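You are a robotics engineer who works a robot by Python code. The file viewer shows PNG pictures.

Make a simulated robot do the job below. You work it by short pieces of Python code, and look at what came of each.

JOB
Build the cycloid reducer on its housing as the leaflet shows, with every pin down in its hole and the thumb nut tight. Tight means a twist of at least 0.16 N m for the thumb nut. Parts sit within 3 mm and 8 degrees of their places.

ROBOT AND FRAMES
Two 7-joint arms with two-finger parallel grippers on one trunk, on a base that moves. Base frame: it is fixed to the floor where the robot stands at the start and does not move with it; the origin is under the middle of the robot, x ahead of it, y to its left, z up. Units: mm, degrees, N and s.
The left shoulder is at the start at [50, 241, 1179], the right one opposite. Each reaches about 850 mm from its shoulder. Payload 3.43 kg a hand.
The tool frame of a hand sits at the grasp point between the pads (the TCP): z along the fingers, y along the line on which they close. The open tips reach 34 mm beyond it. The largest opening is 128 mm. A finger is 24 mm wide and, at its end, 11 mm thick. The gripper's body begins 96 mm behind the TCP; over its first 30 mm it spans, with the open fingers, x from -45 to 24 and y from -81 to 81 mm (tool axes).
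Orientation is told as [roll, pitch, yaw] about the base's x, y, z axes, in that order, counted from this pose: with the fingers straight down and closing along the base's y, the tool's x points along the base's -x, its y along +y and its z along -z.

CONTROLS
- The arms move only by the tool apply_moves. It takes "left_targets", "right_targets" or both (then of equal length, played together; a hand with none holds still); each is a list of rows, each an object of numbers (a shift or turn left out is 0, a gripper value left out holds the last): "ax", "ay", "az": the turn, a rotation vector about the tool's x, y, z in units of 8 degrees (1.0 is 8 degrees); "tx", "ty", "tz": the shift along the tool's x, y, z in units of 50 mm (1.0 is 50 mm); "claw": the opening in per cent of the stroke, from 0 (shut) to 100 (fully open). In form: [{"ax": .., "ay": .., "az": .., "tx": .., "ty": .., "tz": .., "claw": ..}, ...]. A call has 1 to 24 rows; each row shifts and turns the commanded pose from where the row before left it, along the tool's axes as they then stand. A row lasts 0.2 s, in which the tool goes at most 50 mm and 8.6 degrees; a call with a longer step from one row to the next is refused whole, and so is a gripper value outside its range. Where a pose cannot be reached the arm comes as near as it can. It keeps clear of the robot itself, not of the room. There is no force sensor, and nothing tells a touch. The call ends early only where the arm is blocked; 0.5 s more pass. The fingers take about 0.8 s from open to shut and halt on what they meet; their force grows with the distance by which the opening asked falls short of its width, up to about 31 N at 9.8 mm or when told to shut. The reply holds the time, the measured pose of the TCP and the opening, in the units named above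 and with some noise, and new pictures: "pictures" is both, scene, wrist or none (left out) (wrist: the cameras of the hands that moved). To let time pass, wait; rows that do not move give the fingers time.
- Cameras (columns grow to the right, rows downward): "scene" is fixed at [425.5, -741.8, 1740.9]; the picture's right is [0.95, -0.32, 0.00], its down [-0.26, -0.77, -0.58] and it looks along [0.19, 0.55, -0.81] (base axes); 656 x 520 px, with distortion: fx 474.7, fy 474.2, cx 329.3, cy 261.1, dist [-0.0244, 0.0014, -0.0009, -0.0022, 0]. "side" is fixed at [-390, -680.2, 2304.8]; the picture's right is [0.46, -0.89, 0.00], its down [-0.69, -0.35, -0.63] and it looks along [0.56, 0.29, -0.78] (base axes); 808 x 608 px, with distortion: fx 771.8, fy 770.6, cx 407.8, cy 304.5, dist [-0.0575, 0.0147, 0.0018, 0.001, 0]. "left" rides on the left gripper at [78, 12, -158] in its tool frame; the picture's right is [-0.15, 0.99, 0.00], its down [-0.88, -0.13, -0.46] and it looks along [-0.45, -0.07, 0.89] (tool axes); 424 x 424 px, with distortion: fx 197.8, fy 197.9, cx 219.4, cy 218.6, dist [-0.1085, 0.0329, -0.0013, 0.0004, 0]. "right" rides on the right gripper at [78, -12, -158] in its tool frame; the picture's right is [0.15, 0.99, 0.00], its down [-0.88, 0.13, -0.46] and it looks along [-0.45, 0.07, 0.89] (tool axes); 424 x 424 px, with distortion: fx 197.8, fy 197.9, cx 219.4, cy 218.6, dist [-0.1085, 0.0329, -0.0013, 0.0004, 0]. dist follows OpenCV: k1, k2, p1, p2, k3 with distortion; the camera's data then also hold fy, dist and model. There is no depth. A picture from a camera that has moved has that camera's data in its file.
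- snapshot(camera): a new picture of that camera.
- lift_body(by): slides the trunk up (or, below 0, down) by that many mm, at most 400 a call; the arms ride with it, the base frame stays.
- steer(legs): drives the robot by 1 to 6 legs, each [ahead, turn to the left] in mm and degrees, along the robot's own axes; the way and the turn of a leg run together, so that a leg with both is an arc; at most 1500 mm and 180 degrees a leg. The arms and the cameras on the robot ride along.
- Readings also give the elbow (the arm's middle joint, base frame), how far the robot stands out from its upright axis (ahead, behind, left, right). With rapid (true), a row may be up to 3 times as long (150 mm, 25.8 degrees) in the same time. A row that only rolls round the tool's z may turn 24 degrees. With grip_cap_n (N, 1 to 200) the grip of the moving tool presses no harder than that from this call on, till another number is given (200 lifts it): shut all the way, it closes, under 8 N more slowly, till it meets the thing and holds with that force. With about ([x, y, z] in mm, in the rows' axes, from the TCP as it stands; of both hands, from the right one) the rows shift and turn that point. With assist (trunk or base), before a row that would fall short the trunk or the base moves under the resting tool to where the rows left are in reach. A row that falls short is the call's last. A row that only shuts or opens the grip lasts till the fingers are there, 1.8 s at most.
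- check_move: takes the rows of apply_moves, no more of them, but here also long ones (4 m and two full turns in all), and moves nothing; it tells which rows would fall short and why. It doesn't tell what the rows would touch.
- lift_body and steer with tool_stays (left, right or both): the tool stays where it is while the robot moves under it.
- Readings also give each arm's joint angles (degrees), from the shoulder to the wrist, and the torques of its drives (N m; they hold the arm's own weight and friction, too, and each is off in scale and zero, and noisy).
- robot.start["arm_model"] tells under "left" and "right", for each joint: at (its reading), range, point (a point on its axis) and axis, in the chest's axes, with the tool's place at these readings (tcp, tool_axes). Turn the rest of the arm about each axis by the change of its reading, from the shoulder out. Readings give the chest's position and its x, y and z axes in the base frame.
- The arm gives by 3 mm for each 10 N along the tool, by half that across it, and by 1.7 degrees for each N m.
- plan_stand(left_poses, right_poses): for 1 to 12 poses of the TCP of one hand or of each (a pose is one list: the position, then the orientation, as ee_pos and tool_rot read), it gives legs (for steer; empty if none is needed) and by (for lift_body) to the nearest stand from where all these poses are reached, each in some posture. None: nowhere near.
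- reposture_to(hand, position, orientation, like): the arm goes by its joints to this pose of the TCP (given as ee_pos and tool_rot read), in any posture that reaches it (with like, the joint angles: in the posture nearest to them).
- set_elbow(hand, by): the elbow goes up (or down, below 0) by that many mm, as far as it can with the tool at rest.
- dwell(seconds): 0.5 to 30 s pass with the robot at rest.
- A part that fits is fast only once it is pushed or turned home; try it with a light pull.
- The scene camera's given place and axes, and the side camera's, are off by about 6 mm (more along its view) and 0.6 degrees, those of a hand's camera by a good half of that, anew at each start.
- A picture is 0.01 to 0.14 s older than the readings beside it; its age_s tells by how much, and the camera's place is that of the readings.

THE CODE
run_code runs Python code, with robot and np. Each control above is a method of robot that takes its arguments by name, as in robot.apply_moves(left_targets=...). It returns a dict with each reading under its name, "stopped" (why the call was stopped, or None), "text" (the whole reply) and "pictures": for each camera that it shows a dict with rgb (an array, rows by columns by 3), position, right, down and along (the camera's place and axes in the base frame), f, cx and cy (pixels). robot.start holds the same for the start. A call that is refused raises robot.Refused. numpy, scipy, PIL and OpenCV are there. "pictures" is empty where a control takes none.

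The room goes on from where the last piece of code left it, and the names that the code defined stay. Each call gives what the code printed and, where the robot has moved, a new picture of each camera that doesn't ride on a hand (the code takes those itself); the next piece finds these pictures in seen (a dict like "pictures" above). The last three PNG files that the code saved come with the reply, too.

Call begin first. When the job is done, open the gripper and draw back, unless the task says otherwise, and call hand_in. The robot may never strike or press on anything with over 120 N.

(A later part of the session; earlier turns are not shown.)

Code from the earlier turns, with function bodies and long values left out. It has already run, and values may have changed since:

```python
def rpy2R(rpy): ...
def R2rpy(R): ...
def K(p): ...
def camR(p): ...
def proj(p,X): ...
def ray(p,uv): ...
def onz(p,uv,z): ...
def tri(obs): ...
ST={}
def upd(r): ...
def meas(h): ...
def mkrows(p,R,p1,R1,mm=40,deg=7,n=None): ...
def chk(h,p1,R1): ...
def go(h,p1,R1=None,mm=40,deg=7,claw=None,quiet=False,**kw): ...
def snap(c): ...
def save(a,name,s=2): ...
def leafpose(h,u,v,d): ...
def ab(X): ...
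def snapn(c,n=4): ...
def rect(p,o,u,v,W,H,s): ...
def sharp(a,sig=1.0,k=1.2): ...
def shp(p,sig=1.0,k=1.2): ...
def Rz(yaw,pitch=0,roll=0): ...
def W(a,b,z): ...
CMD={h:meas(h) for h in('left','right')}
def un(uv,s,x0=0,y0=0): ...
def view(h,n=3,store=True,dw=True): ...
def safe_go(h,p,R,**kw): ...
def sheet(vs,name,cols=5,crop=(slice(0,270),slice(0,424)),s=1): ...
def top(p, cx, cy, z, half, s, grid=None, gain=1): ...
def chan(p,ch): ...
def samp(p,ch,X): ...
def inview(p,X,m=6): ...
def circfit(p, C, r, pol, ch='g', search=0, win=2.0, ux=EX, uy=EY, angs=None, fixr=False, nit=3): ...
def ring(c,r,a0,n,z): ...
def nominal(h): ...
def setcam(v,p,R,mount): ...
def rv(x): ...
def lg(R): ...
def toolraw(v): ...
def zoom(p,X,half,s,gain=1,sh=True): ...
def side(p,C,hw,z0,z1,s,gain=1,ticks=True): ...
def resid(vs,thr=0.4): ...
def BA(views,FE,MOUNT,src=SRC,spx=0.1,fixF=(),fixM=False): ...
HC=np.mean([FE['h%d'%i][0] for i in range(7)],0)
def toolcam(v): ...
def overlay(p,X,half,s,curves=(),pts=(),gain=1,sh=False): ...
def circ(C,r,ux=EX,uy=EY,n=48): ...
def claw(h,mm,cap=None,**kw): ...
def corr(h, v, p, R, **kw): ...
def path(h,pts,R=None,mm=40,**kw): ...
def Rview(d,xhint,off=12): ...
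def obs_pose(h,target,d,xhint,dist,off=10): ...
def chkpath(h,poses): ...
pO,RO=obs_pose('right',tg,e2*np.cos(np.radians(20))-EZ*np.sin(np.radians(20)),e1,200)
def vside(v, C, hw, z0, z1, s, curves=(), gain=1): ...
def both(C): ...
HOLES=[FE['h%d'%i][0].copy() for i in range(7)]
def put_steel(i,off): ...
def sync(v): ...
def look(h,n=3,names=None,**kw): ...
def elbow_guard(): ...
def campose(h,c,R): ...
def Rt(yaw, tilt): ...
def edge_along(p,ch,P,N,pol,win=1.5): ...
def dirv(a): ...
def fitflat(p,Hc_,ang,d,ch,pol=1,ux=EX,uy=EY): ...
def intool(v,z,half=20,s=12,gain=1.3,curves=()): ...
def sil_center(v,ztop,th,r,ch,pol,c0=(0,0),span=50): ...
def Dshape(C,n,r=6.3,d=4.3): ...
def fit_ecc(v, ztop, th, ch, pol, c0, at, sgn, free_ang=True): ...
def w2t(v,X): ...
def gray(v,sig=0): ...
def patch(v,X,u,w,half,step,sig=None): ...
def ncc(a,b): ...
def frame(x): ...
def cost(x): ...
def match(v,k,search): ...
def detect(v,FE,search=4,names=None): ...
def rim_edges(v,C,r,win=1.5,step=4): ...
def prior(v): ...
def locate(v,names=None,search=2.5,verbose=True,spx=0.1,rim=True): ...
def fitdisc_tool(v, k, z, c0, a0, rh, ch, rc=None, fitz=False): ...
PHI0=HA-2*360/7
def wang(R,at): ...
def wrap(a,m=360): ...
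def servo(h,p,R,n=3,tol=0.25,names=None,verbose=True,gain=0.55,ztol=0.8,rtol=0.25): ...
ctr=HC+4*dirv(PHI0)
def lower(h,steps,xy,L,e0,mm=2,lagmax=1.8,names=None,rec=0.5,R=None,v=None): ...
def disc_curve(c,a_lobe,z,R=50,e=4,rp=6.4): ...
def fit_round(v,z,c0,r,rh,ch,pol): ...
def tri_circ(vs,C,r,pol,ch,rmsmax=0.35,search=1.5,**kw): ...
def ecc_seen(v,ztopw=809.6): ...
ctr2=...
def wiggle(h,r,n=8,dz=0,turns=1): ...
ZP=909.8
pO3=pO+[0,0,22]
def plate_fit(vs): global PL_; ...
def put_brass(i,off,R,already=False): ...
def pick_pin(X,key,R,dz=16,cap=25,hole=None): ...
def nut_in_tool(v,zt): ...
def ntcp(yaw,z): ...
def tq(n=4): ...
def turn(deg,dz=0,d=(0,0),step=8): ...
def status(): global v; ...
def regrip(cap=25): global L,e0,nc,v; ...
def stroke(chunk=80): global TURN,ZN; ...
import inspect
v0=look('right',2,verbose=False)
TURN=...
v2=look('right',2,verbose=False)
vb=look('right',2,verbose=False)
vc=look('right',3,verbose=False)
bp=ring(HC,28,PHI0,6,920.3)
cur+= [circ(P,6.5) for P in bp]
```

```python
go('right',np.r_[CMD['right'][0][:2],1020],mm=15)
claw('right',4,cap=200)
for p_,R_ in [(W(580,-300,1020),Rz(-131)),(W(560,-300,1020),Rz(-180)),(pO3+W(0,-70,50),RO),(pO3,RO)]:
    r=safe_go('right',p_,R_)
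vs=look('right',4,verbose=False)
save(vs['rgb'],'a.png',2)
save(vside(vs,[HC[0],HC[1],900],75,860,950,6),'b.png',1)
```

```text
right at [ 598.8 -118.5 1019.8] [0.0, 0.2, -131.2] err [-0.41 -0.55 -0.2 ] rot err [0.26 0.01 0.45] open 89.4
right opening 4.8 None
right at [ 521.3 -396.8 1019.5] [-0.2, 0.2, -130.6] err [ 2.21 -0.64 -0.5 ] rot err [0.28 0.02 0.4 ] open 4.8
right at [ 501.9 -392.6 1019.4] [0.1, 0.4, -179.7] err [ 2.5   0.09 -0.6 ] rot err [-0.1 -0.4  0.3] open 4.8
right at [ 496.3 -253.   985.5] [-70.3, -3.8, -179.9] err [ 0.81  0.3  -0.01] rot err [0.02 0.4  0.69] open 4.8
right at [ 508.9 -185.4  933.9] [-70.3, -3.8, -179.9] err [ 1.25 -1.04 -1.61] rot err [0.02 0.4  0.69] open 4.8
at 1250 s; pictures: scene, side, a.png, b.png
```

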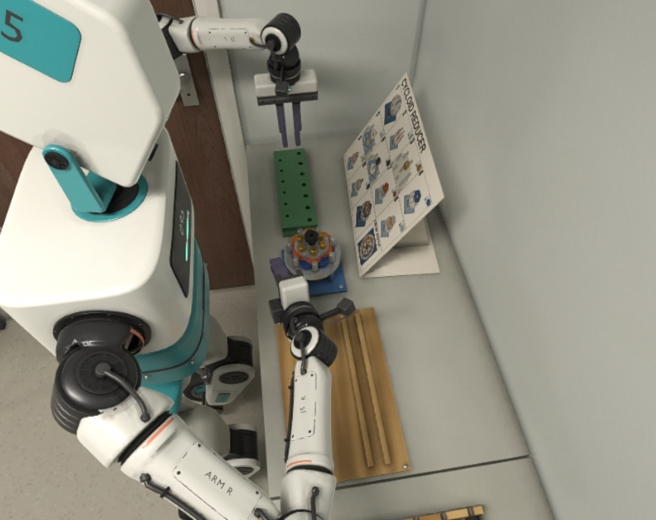

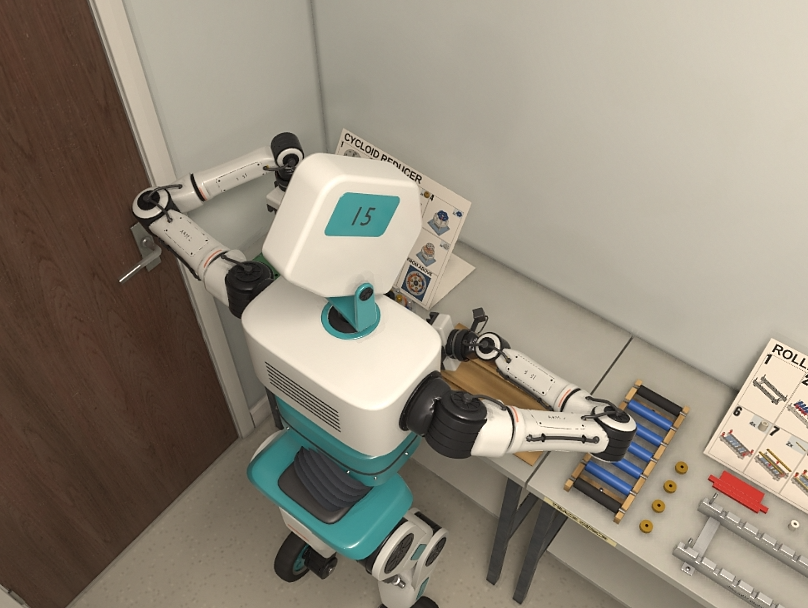

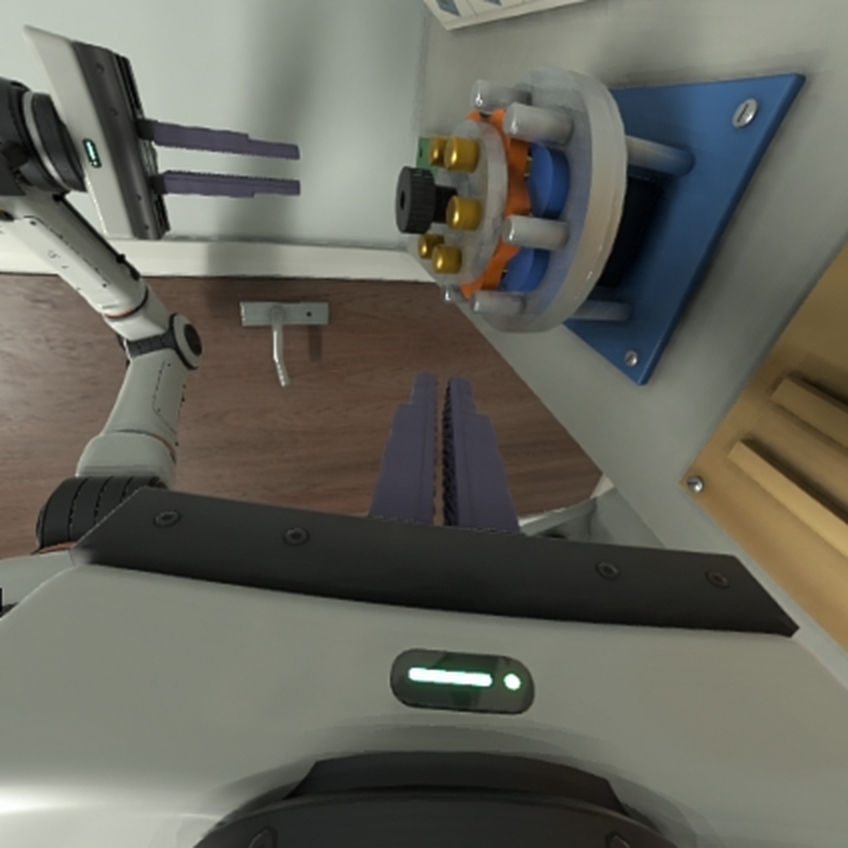

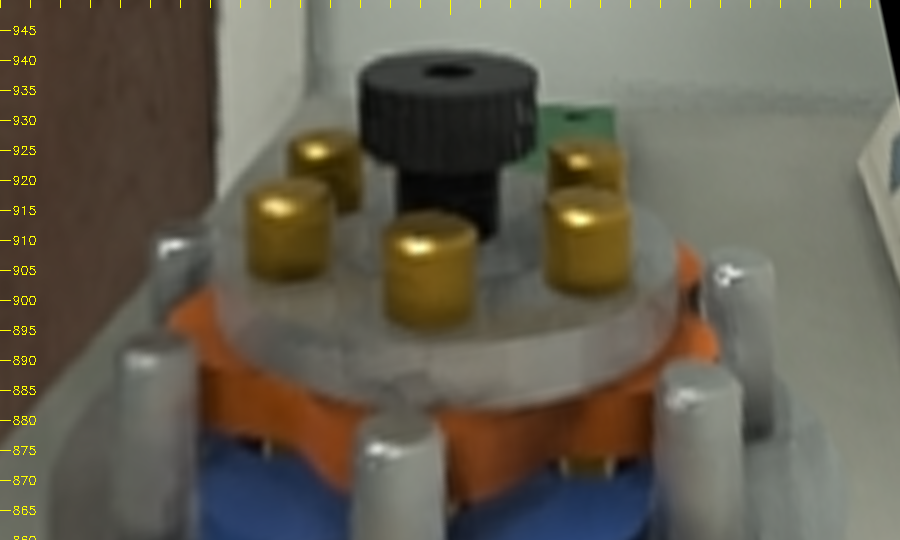

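```python
print(len(vs['obs']),vs['nrim'])
c=lambda z,r:circ([HC[0],HC[1],z],r)
cur=[c(936.9,15),c(924.9,15),c(910.6,8.5),c(909.8,39),c(903.8,39)]
cur+=[circ(P,7) for P in ring(HC,27.5,PHI0+1,6,909.8)]
cur+=[circ([h[0],h[1],903.6],5) for h in HOLES]
save(vside(vs,[HC[0],HC[1],900],62,865,950,8,cur,gain=1.5),'a.png',1)
save(vside(vs,[HC[0],HC[1],900],30,895,945,14,gain=2.2),'b.png',1)
```

```text
0 0
at 1250 s; pictures: a.png, b.png
```

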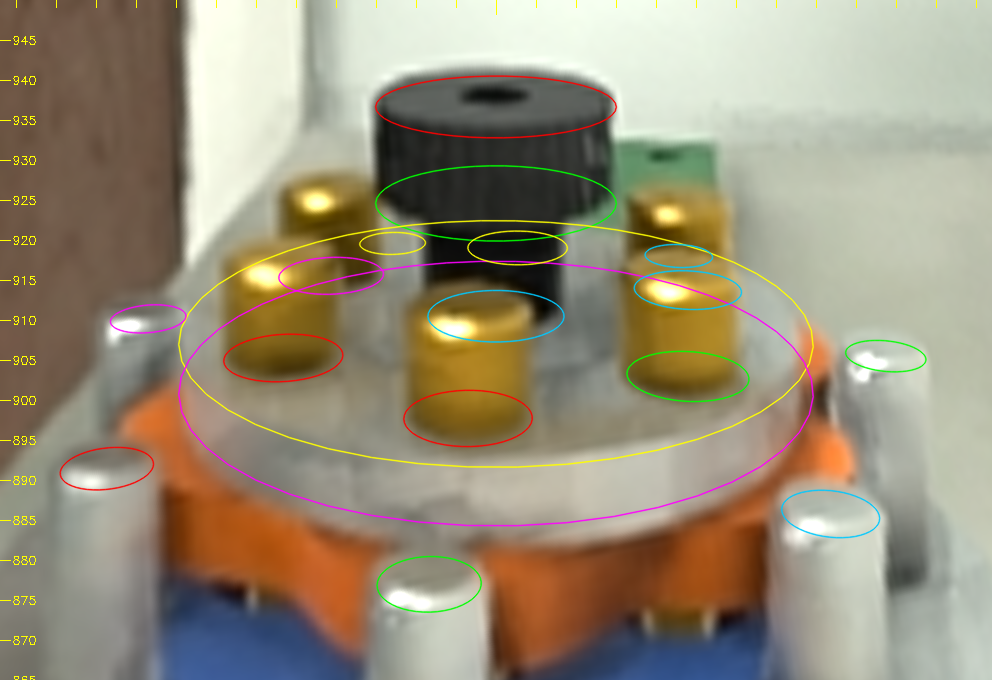

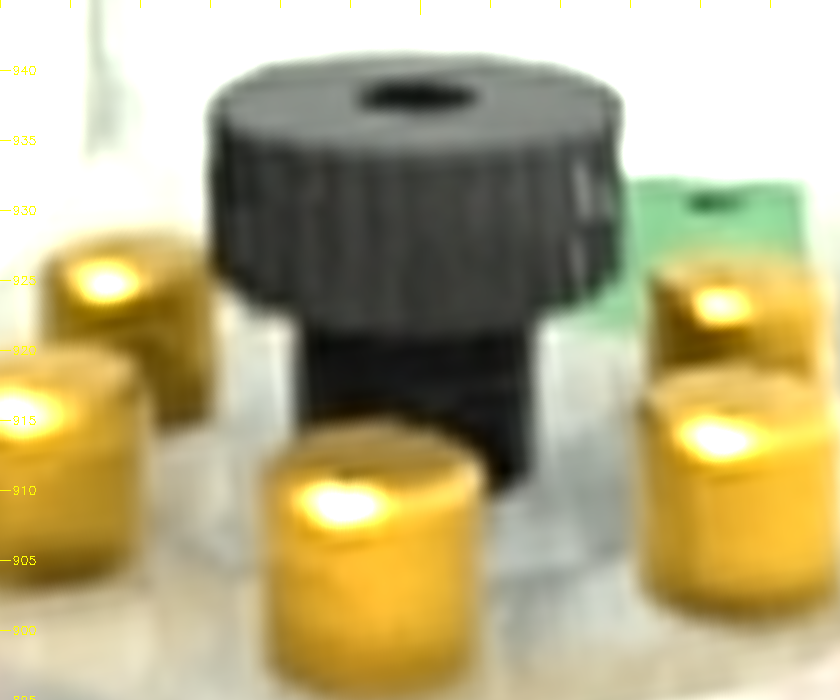

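```python
for p_,R_ in [(pO3+W(0,-70,50),RO),(W(560,-300,1020),Rz(-180)),(W(560,-320,1040),Rz(-100))]:
    r=safe_go('right',p_,R_)
claw('right',128); claw('left',128,cap=200)
upd(robot.dwell(seconds=2))
vr=look('right',2,verbose=False); save(vr['rgb'],'a.png',2)
vl=look('left',2,verbose=False); save(vl['rgb'],'b.png',2)
print(ST['text'])
```

```text
right at [ 496.2 -254.2  983.9] [-70.3, -3.4, 179.9] err [ 0.71 -0.9  -1.61] rot err [ 0.02 -0.    0.49] open 4.8
right at [ 501.8 -394.9 1021. ] [0.1, 0.0, -179.4] err [ 2.4  -2.21  1.  ] rot err [-0.1 -0.   0.6] open 4.8
right at [ 498.5 -413.5 1039.7] [0.0, 0.2, -99.4] err [ 2.58 -1.12 -0.3 ] rot err [ 0.2  -0.03  0.6 ] open 4.8
right opening 127.6 None
left opening 128.1 None
time: 1263.8
left_ee_pos: [630.4, 131.7, 1012.8]
left_tool_rot: [-0.3, -0.1, 79.8]
left_opening: 128.1
left_joint angles: [83.7, 87.4, -69.4, 120.3, -83.1, 102.3, -56.1]
left_joint torques: [6.93, 2.35, 7.21, -0.61, 0.35, 0.09, 0.17]
left_elbow: [407.4, 321.4, 1180.2]
right_ee_pos: [498.4, -413.5, 1039.6]
right_tool_rot: [0.0, 0.1, -99.4]
right_opening: 127.6
right_joint angles: [105.5, 46.9, -84.3, 131.5, -70.8, 95.3, -5.1]
right_joint torques: [10.01, -0.24, 5.48, -1.91, -0.06, 0.03, 0.04]
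right_elbow: [404.3, -699.7, 1240.1]
trunk travel left (down, up): [-349.0, 52.0]
robot x, y, heading: [223.8, -204.7, -10.5]
stands out: [420.0, 280.0, 612.0, 515.0]
chest position: [224.6, -204.5, 1177.6]
chest axes: [[0.9833, -0.1822, 0.0], [0.1822, 0.9833, 0.0], [0.0, 0.0, 1.0]]
at 1264 s; pictures: scene, side, a.png, b.png
```

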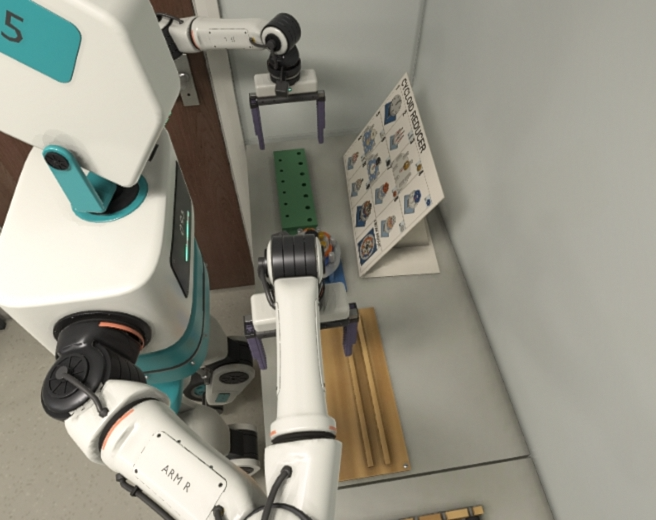

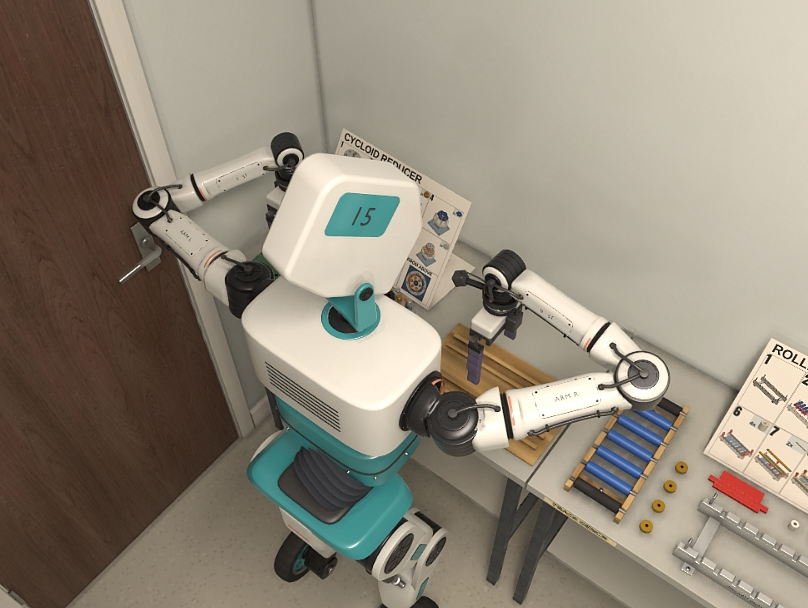

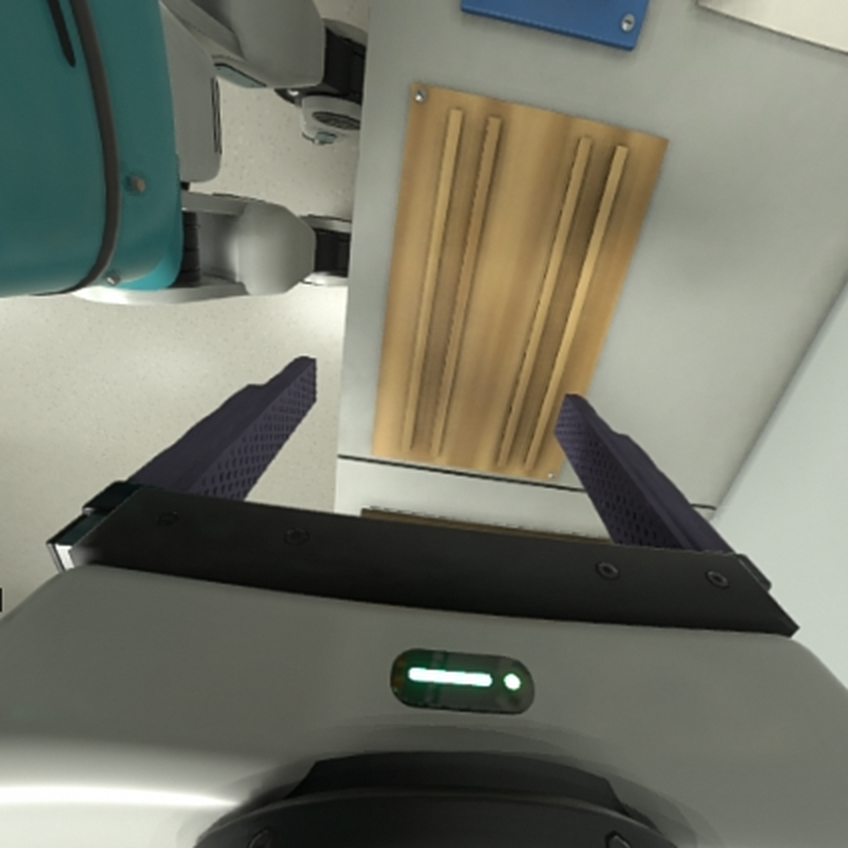

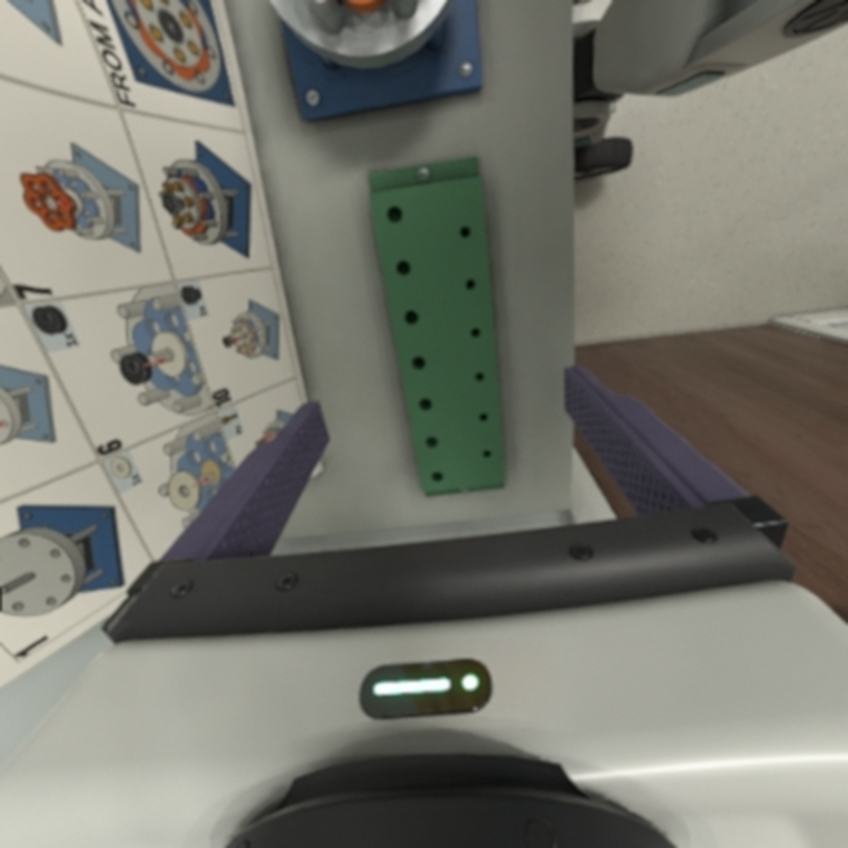

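Request:
hand_in()

```text
Handed in.
```

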